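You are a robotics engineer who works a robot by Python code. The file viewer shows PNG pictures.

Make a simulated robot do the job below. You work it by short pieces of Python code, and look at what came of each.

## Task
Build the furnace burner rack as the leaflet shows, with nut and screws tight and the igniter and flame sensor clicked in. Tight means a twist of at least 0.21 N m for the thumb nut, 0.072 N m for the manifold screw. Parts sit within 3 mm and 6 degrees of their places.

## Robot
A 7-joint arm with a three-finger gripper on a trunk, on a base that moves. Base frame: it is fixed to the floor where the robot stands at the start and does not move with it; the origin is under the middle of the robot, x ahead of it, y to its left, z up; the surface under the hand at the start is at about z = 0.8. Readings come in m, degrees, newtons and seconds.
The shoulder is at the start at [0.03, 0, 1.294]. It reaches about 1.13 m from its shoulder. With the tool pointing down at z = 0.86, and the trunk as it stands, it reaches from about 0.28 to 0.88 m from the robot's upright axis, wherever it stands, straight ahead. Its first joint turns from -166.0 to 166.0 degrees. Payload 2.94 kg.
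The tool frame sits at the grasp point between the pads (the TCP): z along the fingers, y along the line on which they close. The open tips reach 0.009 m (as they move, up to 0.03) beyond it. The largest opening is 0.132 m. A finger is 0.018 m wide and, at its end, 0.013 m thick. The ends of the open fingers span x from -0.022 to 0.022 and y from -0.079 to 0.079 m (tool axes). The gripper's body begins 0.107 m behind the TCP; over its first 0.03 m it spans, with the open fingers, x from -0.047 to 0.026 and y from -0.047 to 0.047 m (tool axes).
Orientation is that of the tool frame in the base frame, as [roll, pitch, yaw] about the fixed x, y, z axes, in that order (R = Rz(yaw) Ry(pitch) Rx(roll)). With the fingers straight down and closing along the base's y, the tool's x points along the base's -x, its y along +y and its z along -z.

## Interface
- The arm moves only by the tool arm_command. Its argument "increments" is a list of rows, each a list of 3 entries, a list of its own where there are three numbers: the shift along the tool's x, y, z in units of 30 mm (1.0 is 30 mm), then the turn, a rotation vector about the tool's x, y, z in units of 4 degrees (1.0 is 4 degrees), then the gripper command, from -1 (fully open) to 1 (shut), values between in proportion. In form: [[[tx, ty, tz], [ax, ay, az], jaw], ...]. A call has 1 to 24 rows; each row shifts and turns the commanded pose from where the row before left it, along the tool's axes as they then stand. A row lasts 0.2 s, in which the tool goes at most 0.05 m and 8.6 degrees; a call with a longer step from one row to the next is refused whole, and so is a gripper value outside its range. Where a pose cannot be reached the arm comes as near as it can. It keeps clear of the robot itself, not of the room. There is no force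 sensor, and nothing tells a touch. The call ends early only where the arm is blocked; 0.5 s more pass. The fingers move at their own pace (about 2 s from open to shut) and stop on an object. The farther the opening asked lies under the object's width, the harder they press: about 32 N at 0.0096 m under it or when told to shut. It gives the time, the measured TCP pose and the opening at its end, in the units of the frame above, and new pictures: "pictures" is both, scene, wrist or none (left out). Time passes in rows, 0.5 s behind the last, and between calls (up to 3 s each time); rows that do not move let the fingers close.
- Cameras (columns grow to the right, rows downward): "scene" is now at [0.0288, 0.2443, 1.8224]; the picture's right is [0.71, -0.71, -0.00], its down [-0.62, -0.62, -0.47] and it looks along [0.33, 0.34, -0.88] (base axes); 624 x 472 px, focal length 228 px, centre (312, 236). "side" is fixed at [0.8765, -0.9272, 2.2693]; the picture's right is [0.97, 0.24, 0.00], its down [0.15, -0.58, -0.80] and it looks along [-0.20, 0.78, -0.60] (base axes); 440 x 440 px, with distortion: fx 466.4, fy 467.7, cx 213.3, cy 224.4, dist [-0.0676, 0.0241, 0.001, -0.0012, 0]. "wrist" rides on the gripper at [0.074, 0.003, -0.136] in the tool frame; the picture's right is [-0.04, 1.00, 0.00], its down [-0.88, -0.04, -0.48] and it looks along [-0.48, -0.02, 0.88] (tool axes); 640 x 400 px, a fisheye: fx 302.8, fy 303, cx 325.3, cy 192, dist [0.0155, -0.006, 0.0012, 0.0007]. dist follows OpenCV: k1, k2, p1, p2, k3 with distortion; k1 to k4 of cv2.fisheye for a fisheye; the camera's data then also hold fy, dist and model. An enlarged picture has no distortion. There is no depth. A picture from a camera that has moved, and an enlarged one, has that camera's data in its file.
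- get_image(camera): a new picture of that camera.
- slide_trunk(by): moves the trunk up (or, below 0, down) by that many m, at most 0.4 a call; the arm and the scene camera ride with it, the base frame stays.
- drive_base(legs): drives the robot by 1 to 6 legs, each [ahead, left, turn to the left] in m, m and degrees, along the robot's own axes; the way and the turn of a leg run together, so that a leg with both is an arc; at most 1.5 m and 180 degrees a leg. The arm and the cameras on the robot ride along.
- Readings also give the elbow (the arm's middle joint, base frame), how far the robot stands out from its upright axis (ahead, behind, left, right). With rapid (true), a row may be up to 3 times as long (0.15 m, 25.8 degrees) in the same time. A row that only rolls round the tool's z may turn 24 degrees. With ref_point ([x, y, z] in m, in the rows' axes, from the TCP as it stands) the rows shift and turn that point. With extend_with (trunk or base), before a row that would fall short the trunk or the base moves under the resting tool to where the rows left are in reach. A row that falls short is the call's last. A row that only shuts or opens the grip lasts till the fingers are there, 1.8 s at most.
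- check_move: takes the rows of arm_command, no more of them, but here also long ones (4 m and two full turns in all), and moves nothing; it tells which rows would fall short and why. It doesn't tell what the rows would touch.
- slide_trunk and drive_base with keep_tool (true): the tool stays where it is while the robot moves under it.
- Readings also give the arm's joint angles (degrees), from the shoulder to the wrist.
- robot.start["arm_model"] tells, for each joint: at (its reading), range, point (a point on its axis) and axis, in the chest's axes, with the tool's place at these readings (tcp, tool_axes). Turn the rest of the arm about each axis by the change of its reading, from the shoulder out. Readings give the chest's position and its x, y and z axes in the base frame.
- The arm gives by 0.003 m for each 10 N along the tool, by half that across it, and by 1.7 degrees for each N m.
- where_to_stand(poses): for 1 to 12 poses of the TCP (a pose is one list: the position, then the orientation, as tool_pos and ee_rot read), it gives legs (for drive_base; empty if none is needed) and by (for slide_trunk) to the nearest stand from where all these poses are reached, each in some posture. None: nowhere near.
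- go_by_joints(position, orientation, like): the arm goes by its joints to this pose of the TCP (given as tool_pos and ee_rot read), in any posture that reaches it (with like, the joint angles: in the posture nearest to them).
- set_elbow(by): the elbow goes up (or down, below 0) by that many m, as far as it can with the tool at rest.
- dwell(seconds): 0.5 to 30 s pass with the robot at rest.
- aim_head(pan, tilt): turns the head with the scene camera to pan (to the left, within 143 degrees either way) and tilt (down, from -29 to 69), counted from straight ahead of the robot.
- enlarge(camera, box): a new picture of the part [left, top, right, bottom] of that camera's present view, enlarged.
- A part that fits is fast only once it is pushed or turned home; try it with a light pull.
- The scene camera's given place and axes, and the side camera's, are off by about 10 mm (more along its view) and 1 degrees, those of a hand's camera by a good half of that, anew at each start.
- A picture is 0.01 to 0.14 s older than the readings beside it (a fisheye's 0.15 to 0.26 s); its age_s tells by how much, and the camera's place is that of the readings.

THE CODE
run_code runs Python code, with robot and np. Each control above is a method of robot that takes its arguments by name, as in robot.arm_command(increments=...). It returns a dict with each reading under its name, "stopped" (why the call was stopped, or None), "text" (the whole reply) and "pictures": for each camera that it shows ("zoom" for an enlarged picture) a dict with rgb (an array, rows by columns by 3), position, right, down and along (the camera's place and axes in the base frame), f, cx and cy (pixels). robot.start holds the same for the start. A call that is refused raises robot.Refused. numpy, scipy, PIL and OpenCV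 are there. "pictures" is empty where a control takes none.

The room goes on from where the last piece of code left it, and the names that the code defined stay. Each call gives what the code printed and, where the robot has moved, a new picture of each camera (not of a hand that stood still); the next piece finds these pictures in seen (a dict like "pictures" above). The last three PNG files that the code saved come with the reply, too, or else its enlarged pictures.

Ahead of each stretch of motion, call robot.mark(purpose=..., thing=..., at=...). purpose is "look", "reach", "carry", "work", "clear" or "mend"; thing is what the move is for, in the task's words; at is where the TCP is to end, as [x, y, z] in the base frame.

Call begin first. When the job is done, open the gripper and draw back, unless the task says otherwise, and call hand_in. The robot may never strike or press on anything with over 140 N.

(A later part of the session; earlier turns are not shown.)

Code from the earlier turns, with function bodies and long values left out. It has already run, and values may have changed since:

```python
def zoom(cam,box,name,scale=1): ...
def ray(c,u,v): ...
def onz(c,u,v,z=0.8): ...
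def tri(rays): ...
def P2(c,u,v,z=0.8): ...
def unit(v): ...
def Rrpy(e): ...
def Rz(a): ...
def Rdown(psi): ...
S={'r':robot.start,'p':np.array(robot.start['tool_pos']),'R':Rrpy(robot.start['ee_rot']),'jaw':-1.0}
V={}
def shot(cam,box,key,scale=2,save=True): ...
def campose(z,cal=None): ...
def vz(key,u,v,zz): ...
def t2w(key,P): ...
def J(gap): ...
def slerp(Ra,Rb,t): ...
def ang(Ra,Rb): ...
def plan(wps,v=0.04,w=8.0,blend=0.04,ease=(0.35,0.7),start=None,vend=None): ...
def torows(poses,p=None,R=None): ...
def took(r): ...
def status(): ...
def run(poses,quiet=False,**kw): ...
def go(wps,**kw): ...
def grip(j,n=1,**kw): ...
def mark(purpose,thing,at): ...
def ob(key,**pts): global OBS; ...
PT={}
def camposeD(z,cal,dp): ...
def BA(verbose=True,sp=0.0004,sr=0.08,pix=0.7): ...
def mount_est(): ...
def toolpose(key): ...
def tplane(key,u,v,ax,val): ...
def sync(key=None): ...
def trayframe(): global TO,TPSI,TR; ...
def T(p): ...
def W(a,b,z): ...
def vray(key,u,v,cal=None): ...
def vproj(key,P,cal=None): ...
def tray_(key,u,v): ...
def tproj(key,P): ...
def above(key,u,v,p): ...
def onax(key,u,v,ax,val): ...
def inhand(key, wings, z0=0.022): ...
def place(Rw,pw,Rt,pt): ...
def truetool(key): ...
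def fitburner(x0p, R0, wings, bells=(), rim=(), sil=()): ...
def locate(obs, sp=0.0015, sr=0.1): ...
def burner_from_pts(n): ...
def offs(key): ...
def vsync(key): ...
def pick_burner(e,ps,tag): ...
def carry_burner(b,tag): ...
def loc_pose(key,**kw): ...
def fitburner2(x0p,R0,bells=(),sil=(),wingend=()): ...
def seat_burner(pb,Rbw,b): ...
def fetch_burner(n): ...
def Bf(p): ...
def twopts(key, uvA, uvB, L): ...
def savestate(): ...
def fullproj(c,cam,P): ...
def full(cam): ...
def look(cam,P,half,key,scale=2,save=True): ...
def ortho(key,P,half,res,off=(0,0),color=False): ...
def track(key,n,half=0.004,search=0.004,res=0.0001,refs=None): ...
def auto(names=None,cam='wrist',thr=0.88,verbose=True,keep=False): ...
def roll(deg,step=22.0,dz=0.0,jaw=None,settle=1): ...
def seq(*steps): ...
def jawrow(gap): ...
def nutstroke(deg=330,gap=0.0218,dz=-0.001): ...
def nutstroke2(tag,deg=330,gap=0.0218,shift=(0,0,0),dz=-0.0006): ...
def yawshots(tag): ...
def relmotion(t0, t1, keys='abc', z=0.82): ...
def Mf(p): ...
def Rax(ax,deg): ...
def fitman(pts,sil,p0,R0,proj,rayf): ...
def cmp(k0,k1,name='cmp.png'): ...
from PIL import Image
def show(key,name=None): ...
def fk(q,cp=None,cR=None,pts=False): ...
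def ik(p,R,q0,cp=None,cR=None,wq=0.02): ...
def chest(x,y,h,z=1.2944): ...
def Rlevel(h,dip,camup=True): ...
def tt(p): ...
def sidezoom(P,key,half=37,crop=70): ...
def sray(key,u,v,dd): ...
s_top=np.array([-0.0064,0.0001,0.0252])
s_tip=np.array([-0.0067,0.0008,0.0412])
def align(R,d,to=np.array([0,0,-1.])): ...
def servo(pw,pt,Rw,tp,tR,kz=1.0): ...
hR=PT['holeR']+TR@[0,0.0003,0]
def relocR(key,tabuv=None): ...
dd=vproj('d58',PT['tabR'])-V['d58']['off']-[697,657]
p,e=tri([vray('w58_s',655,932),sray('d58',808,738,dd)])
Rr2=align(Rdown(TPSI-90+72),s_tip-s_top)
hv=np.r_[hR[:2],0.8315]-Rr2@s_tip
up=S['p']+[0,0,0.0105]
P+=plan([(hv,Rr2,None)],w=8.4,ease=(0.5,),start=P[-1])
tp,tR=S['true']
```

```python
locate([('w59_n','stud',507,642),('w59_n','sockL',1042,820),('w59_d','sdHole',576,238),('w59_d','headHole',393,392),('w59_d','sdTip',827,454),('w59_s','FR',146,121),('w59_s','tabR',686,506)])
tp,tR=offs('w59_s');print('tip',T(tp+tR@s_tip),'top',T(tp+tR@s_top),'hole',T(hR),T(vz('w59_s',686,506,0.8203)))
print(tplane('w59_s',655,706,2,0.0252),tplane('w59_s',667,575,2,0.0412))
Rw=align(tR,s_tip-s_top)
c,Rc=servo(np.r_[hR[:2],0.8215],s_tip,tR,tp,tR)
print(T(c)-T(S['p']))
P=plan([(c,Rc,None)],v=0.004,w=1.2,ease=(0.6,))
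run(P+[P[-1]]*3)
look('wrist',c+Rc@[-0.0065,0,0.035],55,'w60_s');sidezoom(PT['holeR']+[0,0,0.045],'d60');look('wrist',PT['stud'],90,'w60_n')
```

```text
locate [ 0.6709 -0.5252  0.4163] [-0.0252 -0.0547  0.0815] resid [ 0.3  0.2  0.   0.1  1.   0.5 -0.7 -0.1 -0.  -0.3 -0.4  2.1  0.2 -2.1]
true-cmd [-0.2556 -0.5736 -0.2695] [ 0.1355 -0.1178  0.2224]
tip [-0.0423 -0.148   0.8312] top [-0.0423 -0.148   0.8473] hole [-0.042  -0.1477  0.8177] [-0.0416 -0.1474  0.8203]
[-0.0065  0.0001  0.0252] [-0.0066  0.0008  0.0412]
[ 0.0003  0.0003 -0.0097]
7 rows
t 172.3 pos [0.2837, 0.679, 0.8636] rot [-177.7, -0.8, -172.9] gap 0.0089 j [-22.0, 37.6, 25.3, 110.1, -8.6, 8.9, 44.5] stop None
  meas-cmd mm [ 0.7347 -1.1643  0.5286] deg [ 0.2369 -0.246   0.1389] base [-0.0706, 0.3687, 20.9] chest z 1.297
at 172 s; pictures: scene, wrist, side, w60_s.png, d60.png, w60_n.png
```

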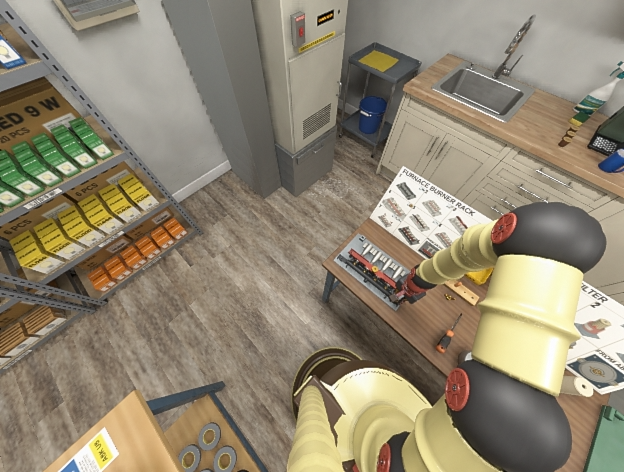

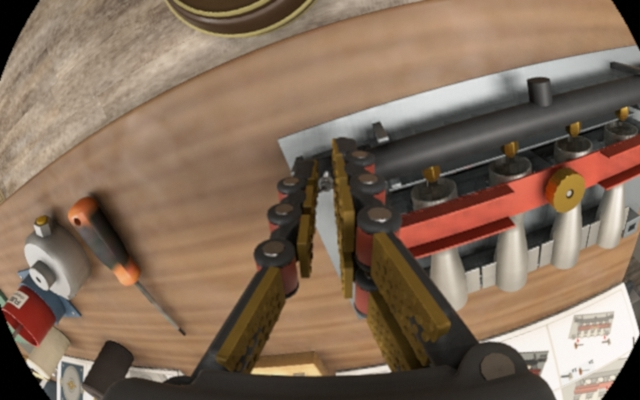

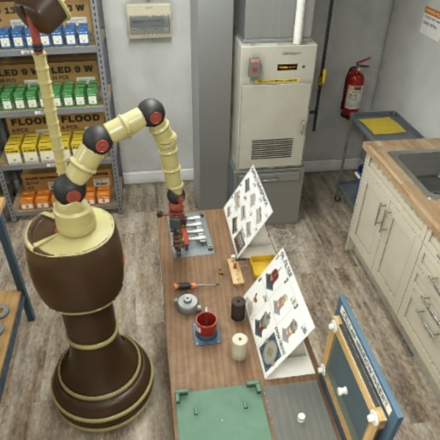

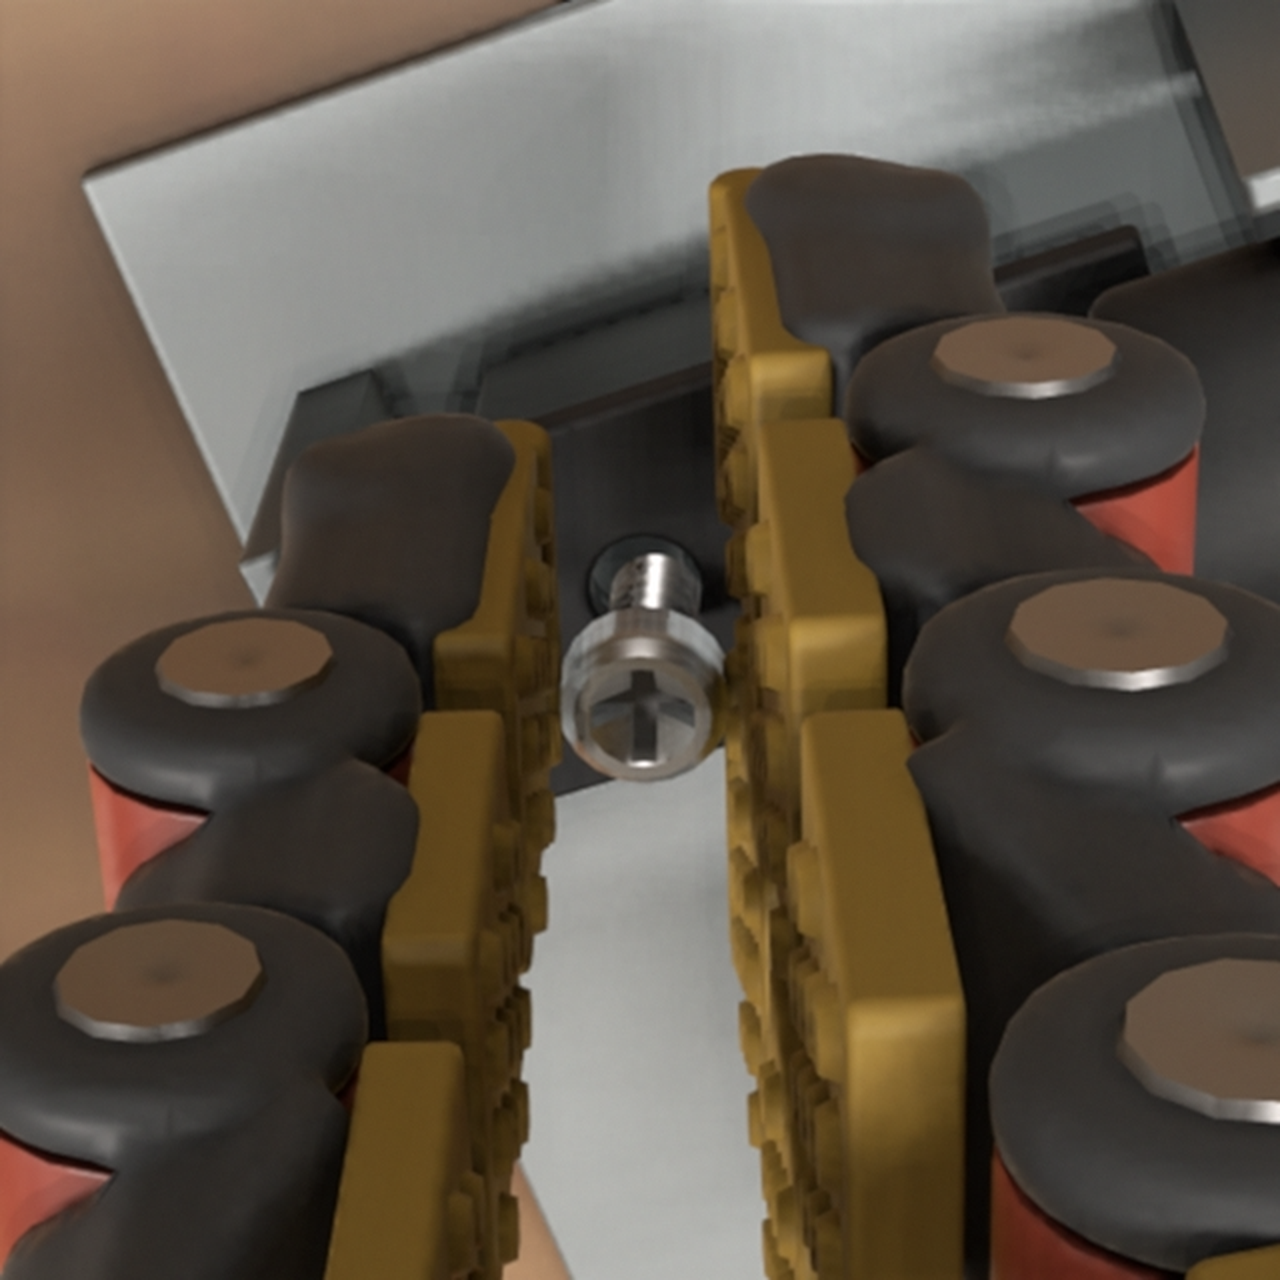

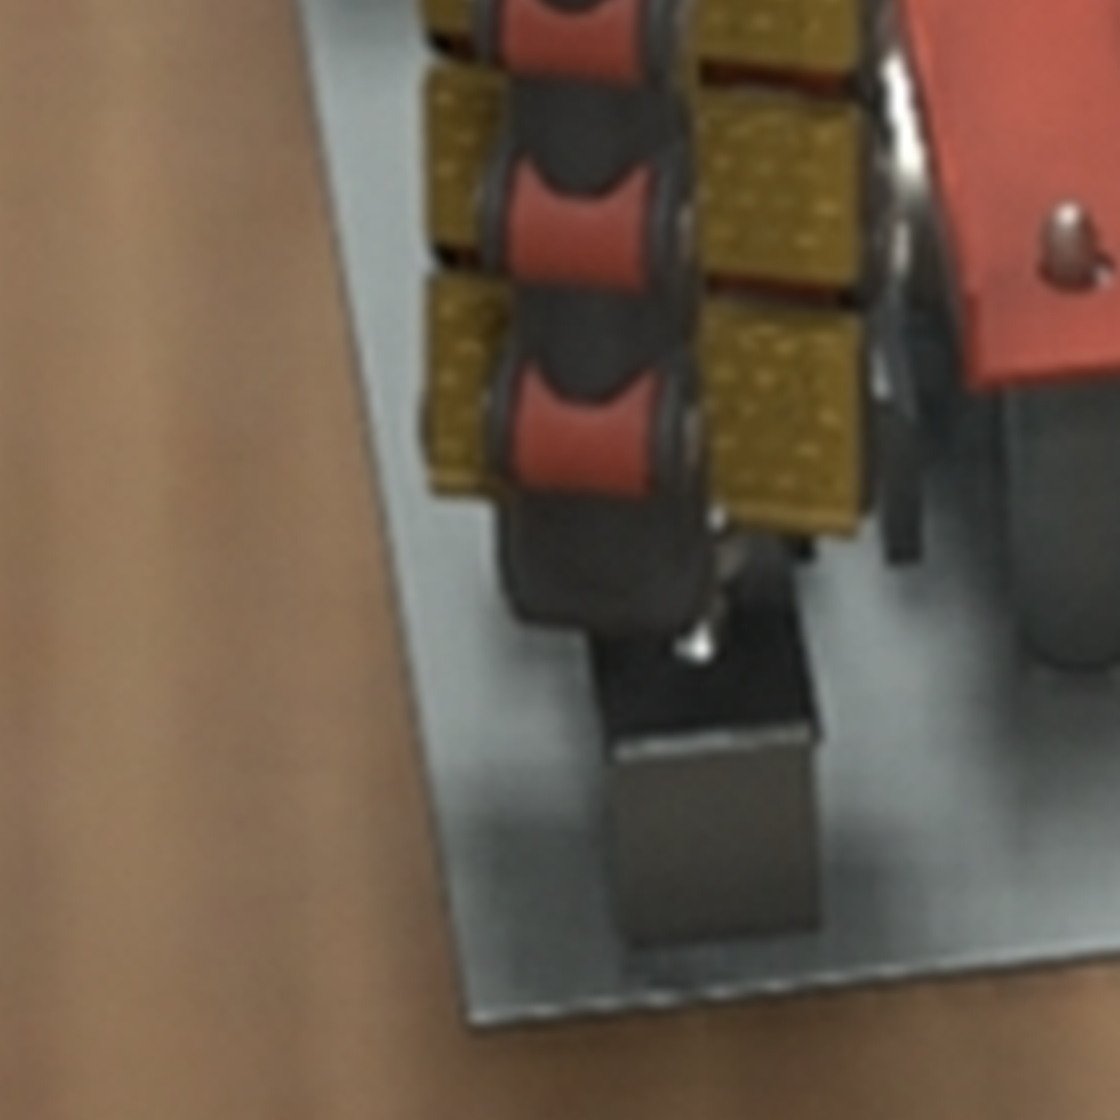

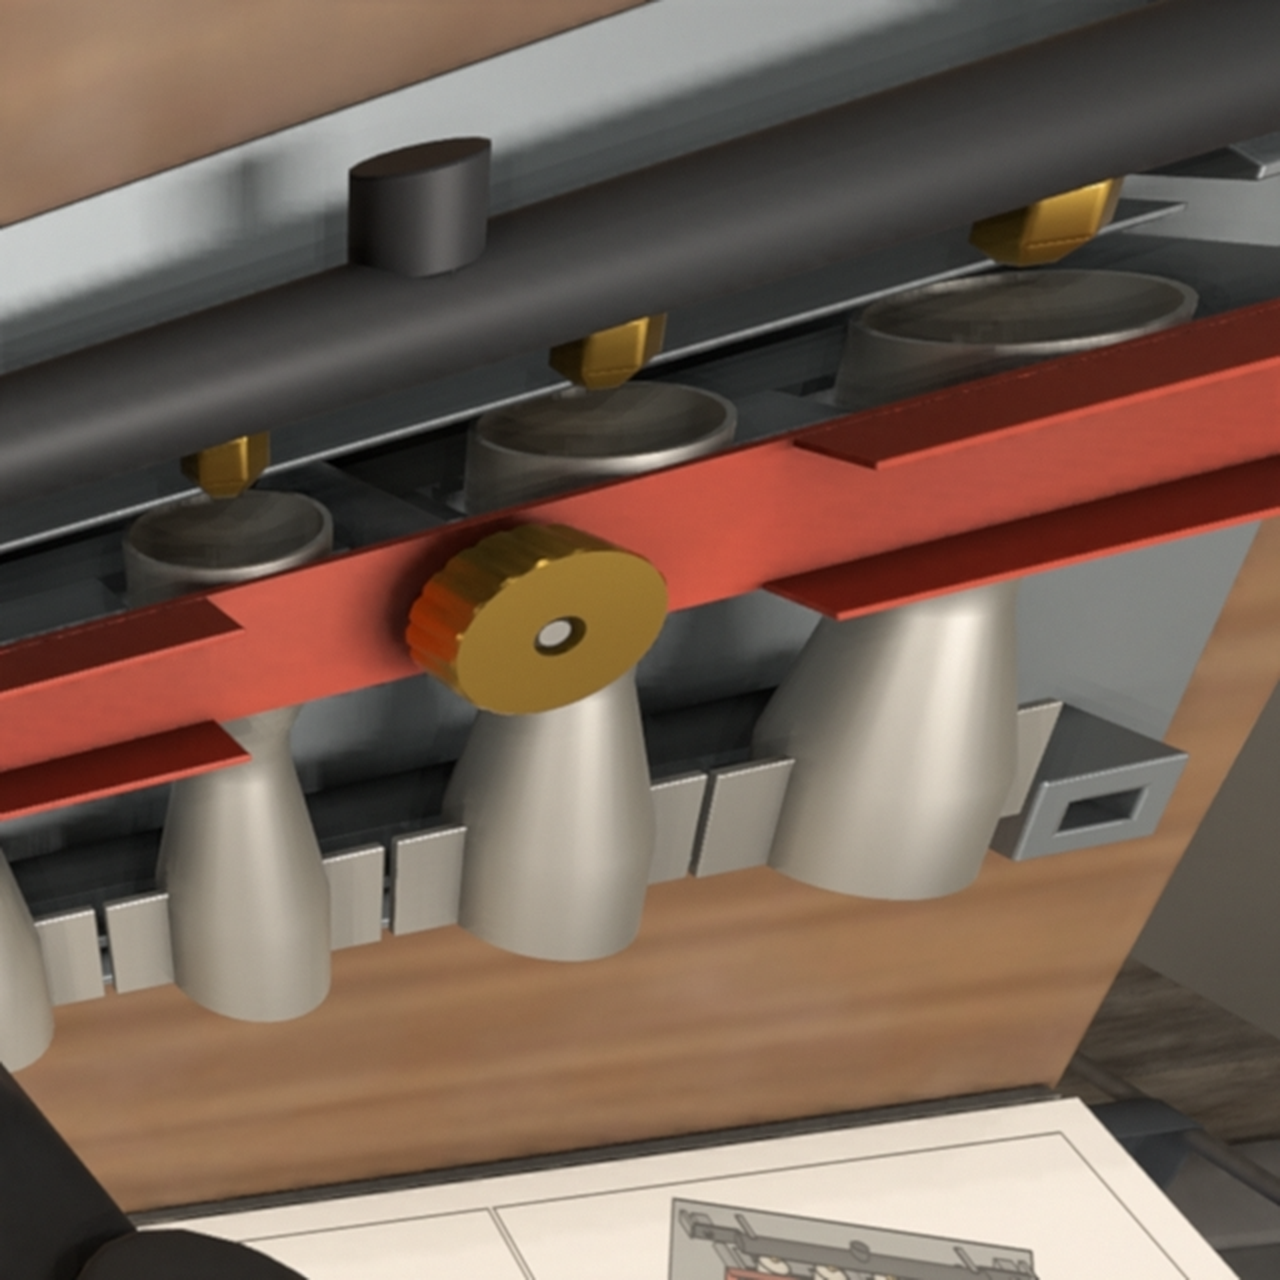

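```python
locate([('w60_n','stud',554,633),('w60_n','sockL',1102,810),('w60_s','FR',82,179),('w60_s','tabR',645,586)])
tp,tR=offs('w60_s');tip=tp+tR@s_tip;hs=vz('w60_s',645,586,0.8203);print('tip',T(tip),'hole',T(hs))
goal=hs+TR@[-0.0001,-0.0003,0]
d=(goal-tip)*[1,1,0];print('corr',d@TR)
c1=S['p']+d+[0,0,-0.0008];c2=S['p']+d+[0,0,0.8135-tip[2]]
mark('carry','manifold screw',c2)
P=[(c1,S['R'],S['jaw'])]+plan([(c2,None,None)],v=0.002,ease=(0.6,),start=(c1,S['R'],S['jaw']))
run(P+[P[-1]]*3)
look('wrist',S['p']+S['R']@[-0.0065,0,0.035],55,'w61_s');sidezoom(PT['holeR']+[0,0,0.045],'d61');look('wrist',PT['stud'],90,'w61_n')
```

```text
locate [-0.2842  0.6282  0.8306] [-0.0081 -0.032   0.0355] resid [ 1.   0.4 -0.4  0.1  0.1  2.5 -0.3 -2.8]
true-cmd [-0.502   0.3293 -0.3673] [ 0.1602 -0.2336  0.1788]
tip [-0.0417 -0.1468  0.8214] hole [-0.0415 -0.1474  0.8203]
corr [ 0.0001 -0.0009  0.    ]
9 rows
t 174.2 pos [0.2825, 0.6783, 0.8558] rot [-177.5, -0.8, -172.9] gap 0.0089 j [-22.0, 38.4, 25.6, 109.4, -8.9, 8.5, 44.9] stop None
  meas-cmd mm [-0.9421 -1.0416  0.643 ] deg [ 0.0385 -0.2705  0.1421] base [-0.0706, 0.3686, 20.9] chest z 1.297
at 174 s; pictures: scene, wrist, side, w61_s.png, d61.png, w61_n.png
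```

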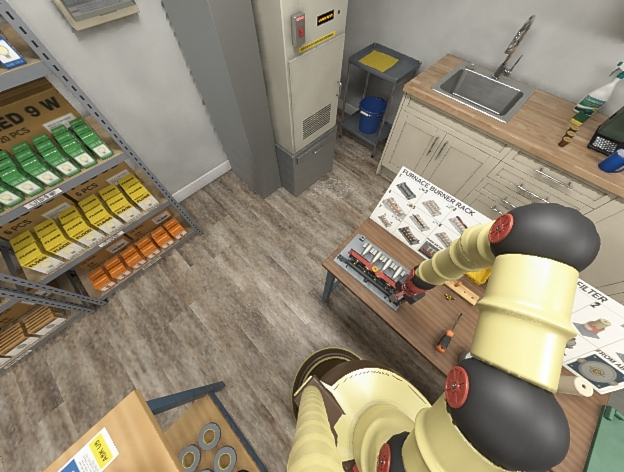

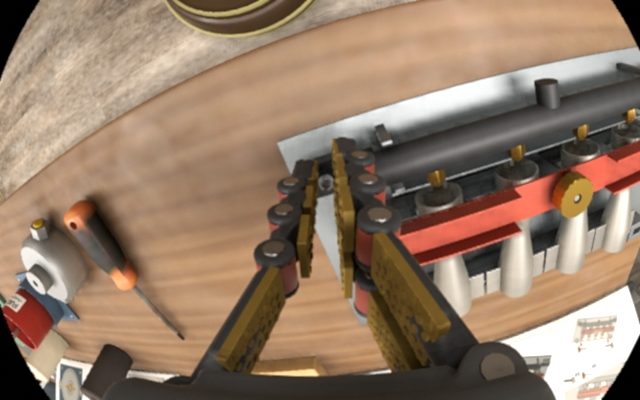

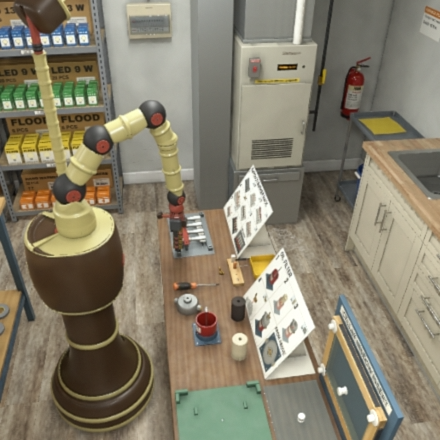

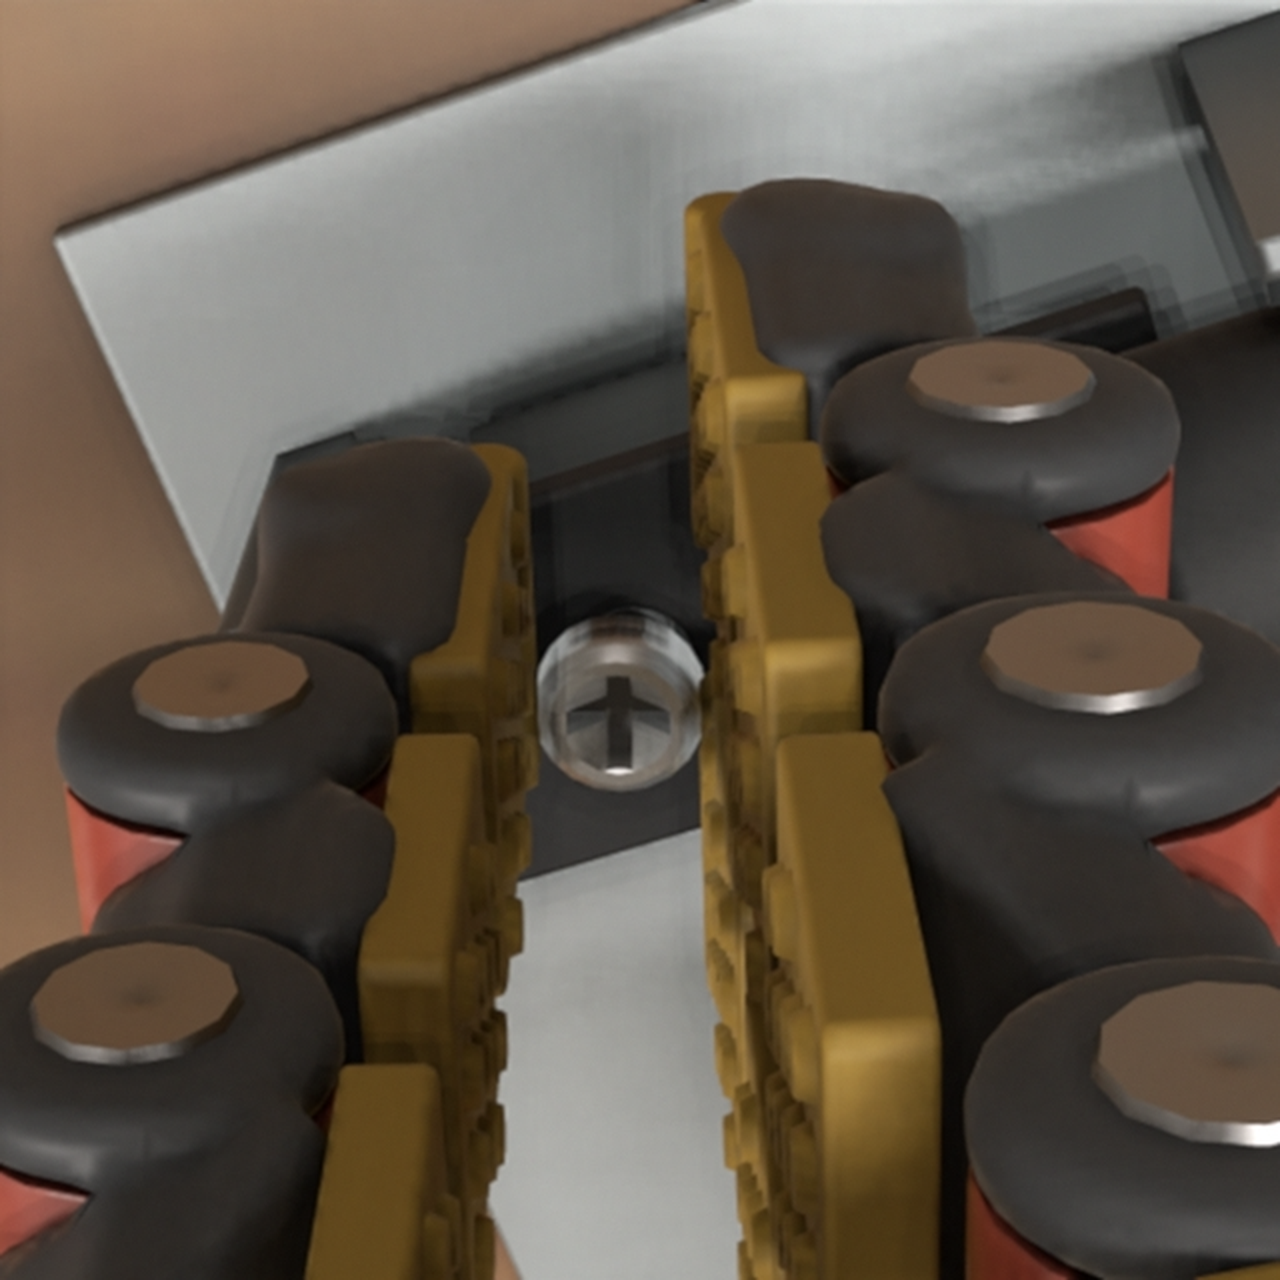

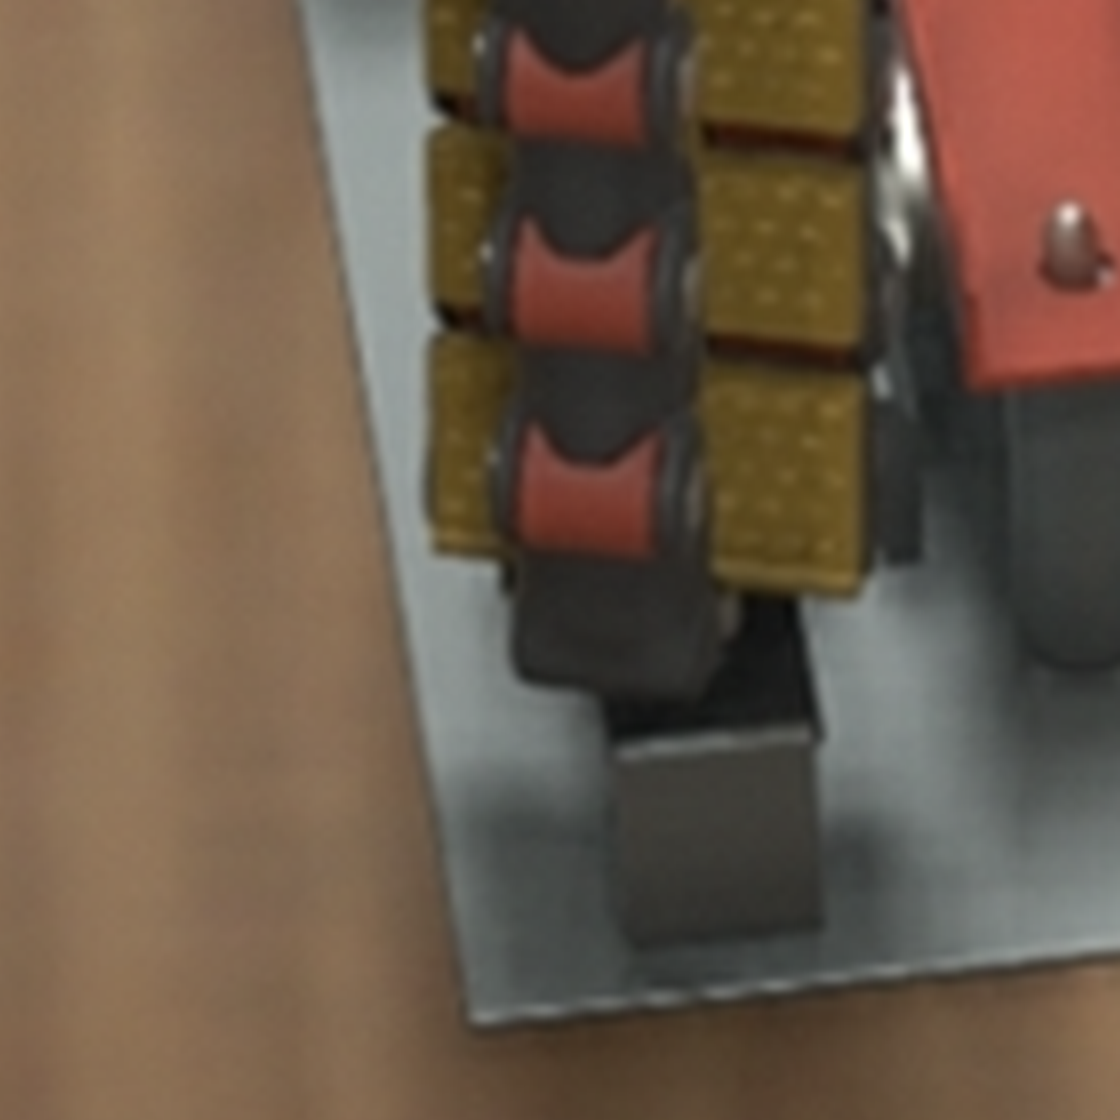

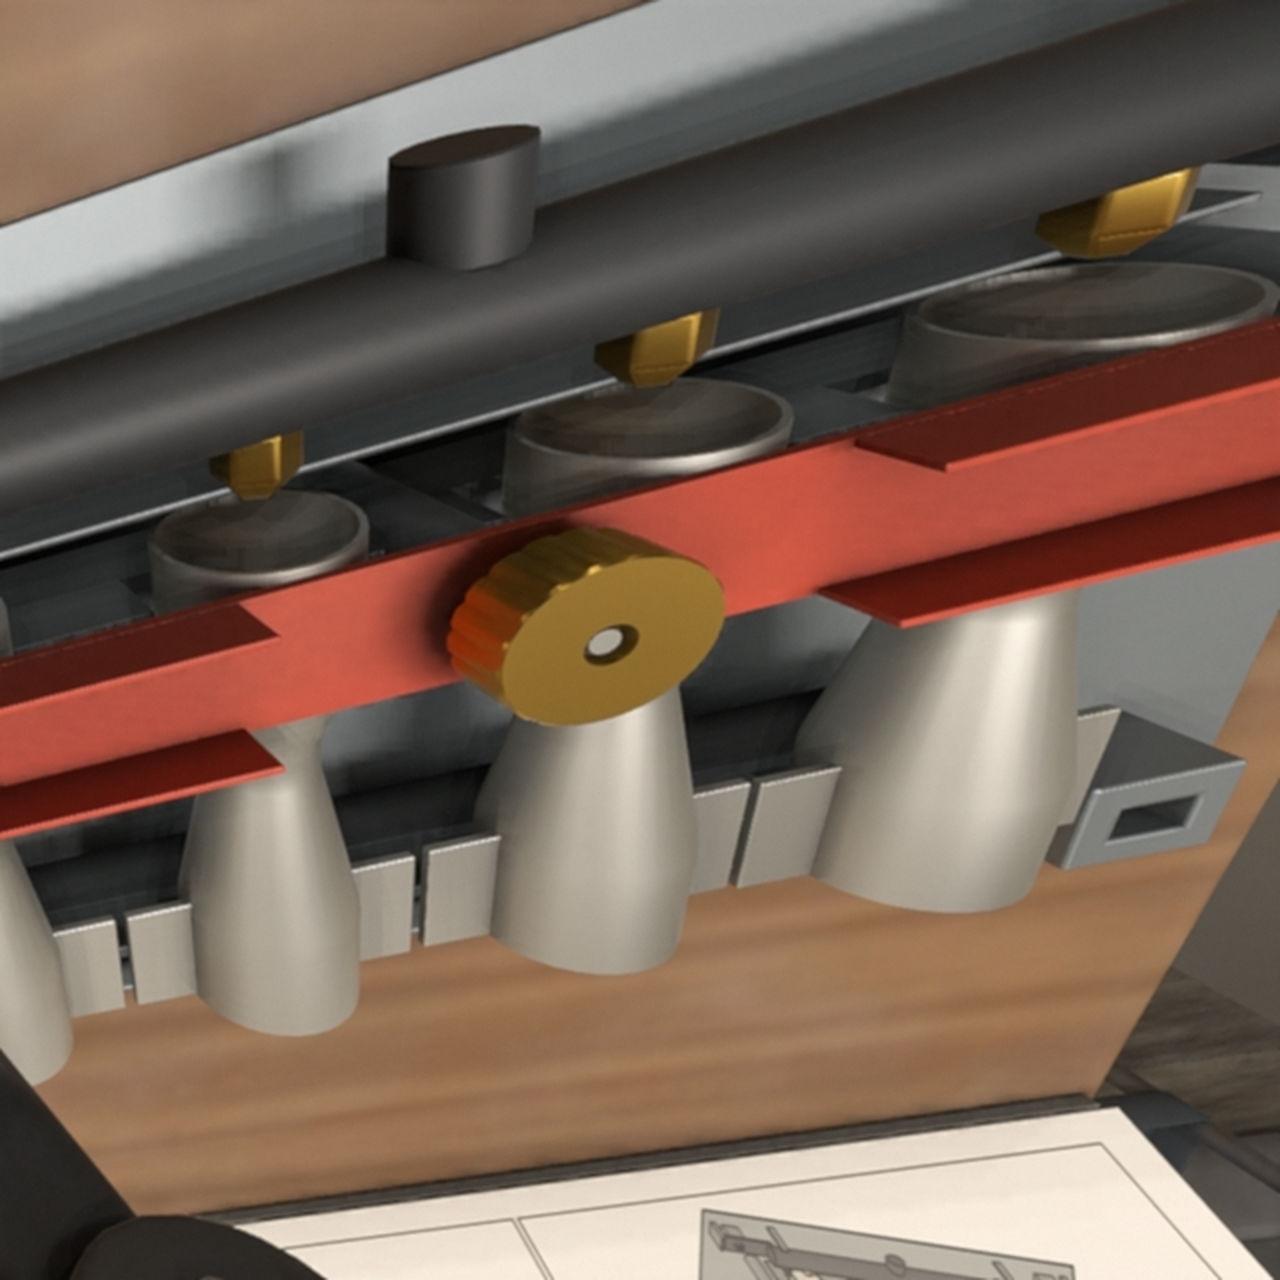

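```python
a=Image.open('w60_s.png').crop((644-130,717-190,644+130,717+110));b=Image.open('w61_s.png').crop((620-130,741-190,620+130,741+110))
im=Image.new('RGB',(520,300));im.paste(a,(0,0));im.paste(b,(260,0));im.resize((1560,900),Image.LANCZOS).save('c1.png')
locate([('w61_n','stud',605,642),('w61_n','sockL',1154,819),('w61_s','FR',52,235)])
tp,tR=offs('w61_s');print('tip',T(tp+tR@s_tip),'top',T(tp+tR@s_top),vproj('w61_s',PT['tabR']+[0,0,0]),vproj('w61_s',PT['tabR']+tR[:,0]*0.00335))
print(T(above('w61_s',620,725,PT['holeR'])))
look('scene',PT['holeR'],52,'s61');Image.open('s61.png').crop((500,370,740,610)).resize((1200,1200),Image.LANCZOS).save('c3.png')
```

```text
locate [-0.5274  1.6636 -0.8908] [-0.0221 -0.0068  0.1711] resid [ 0.  -0.4  0.1 -0.4  0.   0.2]
true-cmd [-0.2873  0.3996  0.638 ] [ 0.0813 -0.165   0.1748]
tip [-0.0415 -0.1478  0.8145] top [-0.0415 -0.1478  0.8305] [631.809  648.6895] [629.8087 593.1231]
[-0.0418 -0.1476  0.8295]
at 174 s; pictures: c1.png, s61.png, c3.png
```

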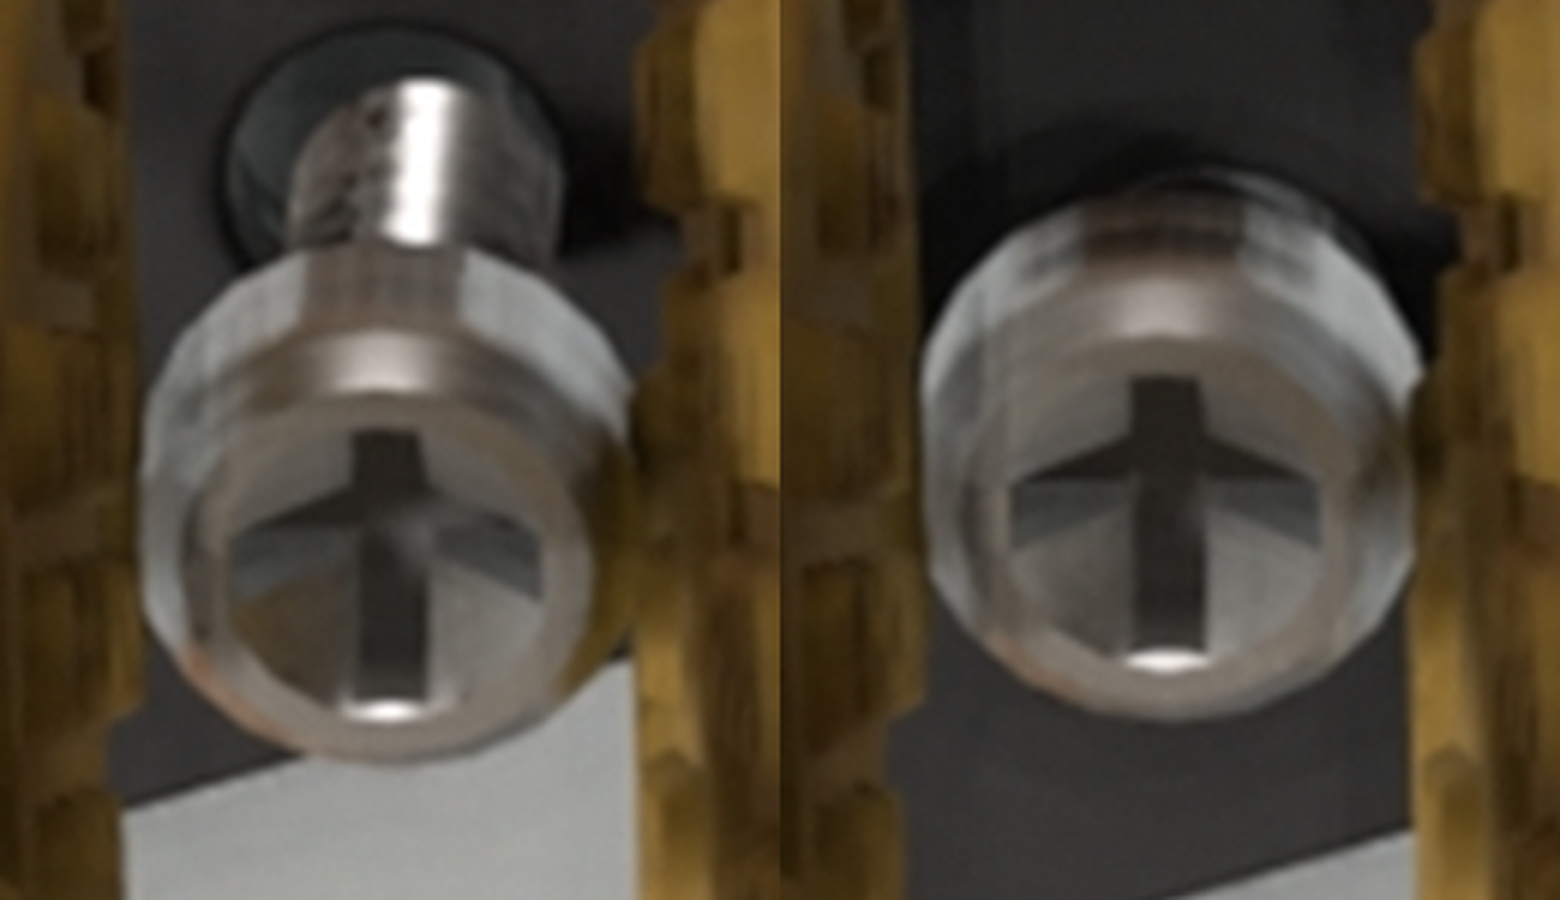

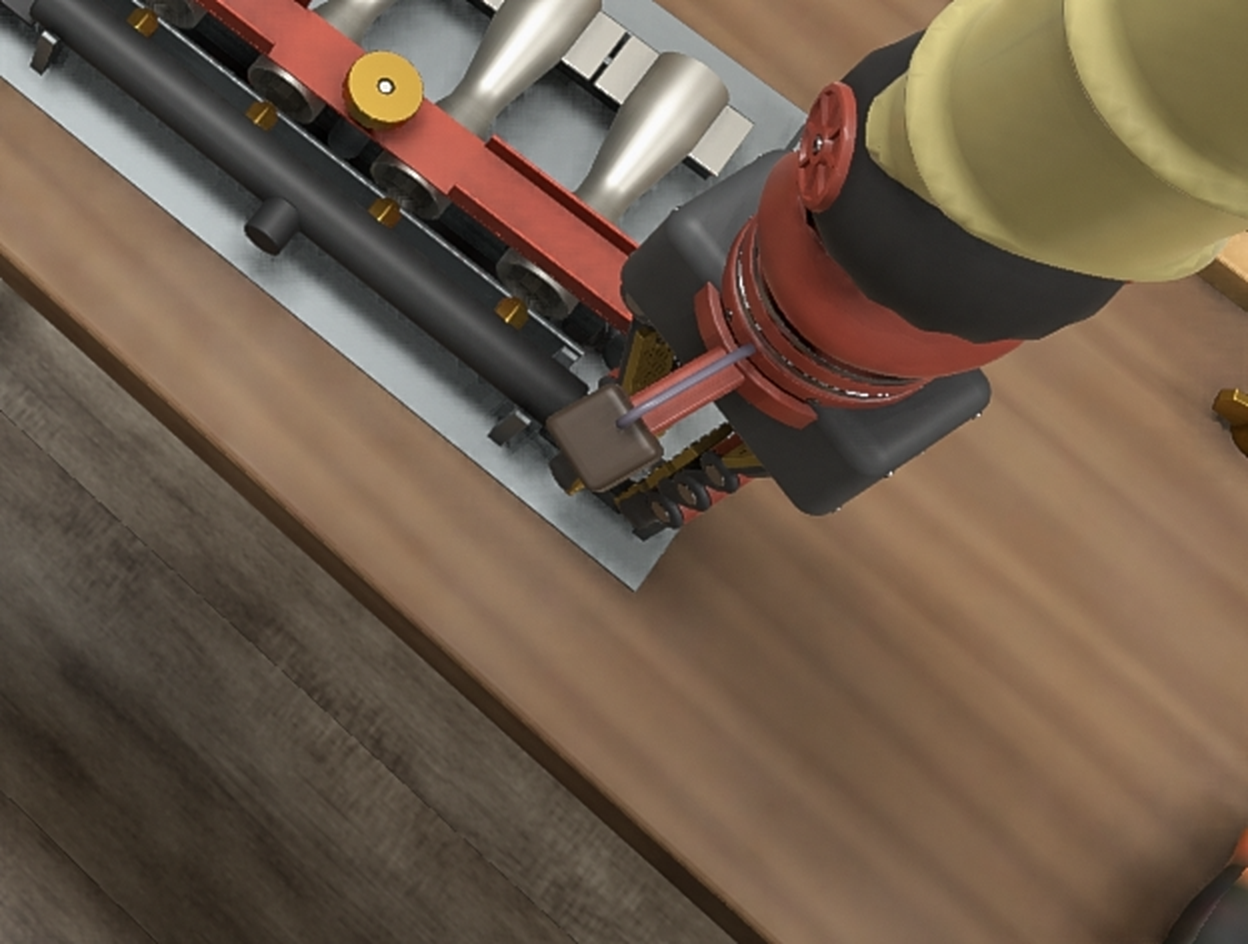

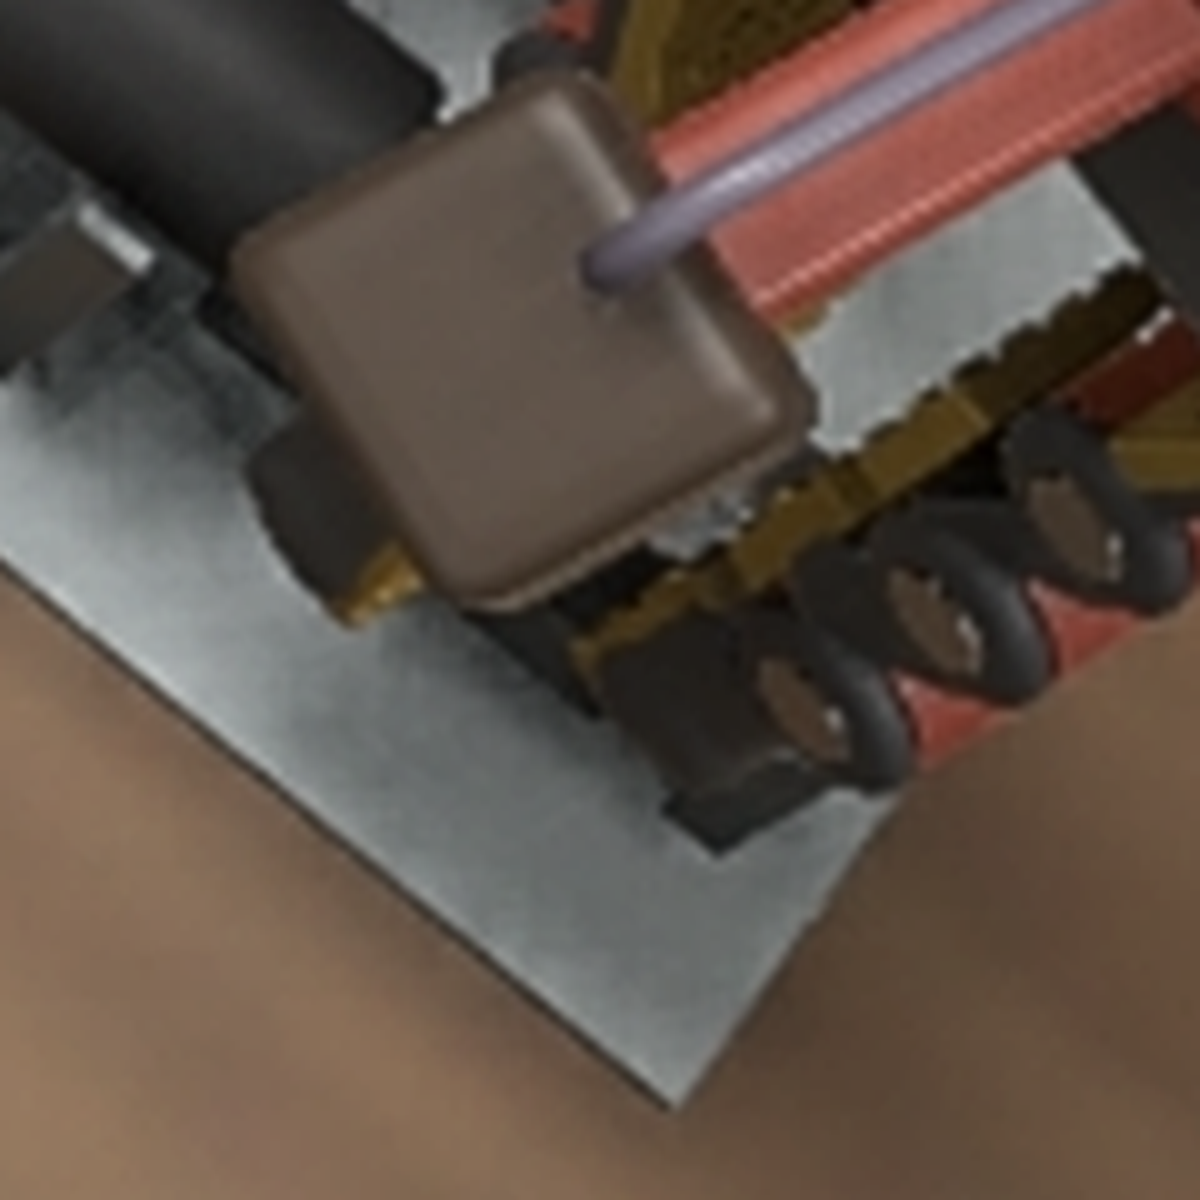

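```python
up=S['p']+[0,0,0.03]
mark('clear','manifold screw',up)
run(seq(lambda:jawrow(0.0145),lambda:plan([(up,None,None)],v=0.014,ease=(0.4,))))
auto(['BR','sockR','sockR1','sockR2','sockR3','sockR4','pinR','FR','stud','pinL','sockL','BL','FL'])
look('wrist',PT['tabR'],55,'w62_s');sidezoom(PT['holeR']+[0,0,0.045],'d62');look('wrist',PT['stud'],90,'w62_n')
```

```text
5 rows
t 176.0 pos [0.2829, 0.6792, 0.8852] rot [-177.5, -0.8, -172.9] gap 0.0143 j [-22.0, 34.9, 24.5, 111.7, -7.2, 10.8, 43.1] stop None
  meas-cmd mm [-0.5421 -0.1416  0.043 ] deg [ 0.0385 -0.2705  0.1421] base [-0.0706, 0.3687, 20.9] chest z 1.297
tracked [('FR', 0.4), ('sockL', 0.6)]
true-cmd [ 0.8866  0.3373 -1.6255] [ 0.1952 -0.0667  0.0338]
  true TCP in tray [-0.0459 -0.1455  0.8835]
at 176 s; pictures: scene, wrist, side, w62_s.png, d62.png, w62_n.png
```

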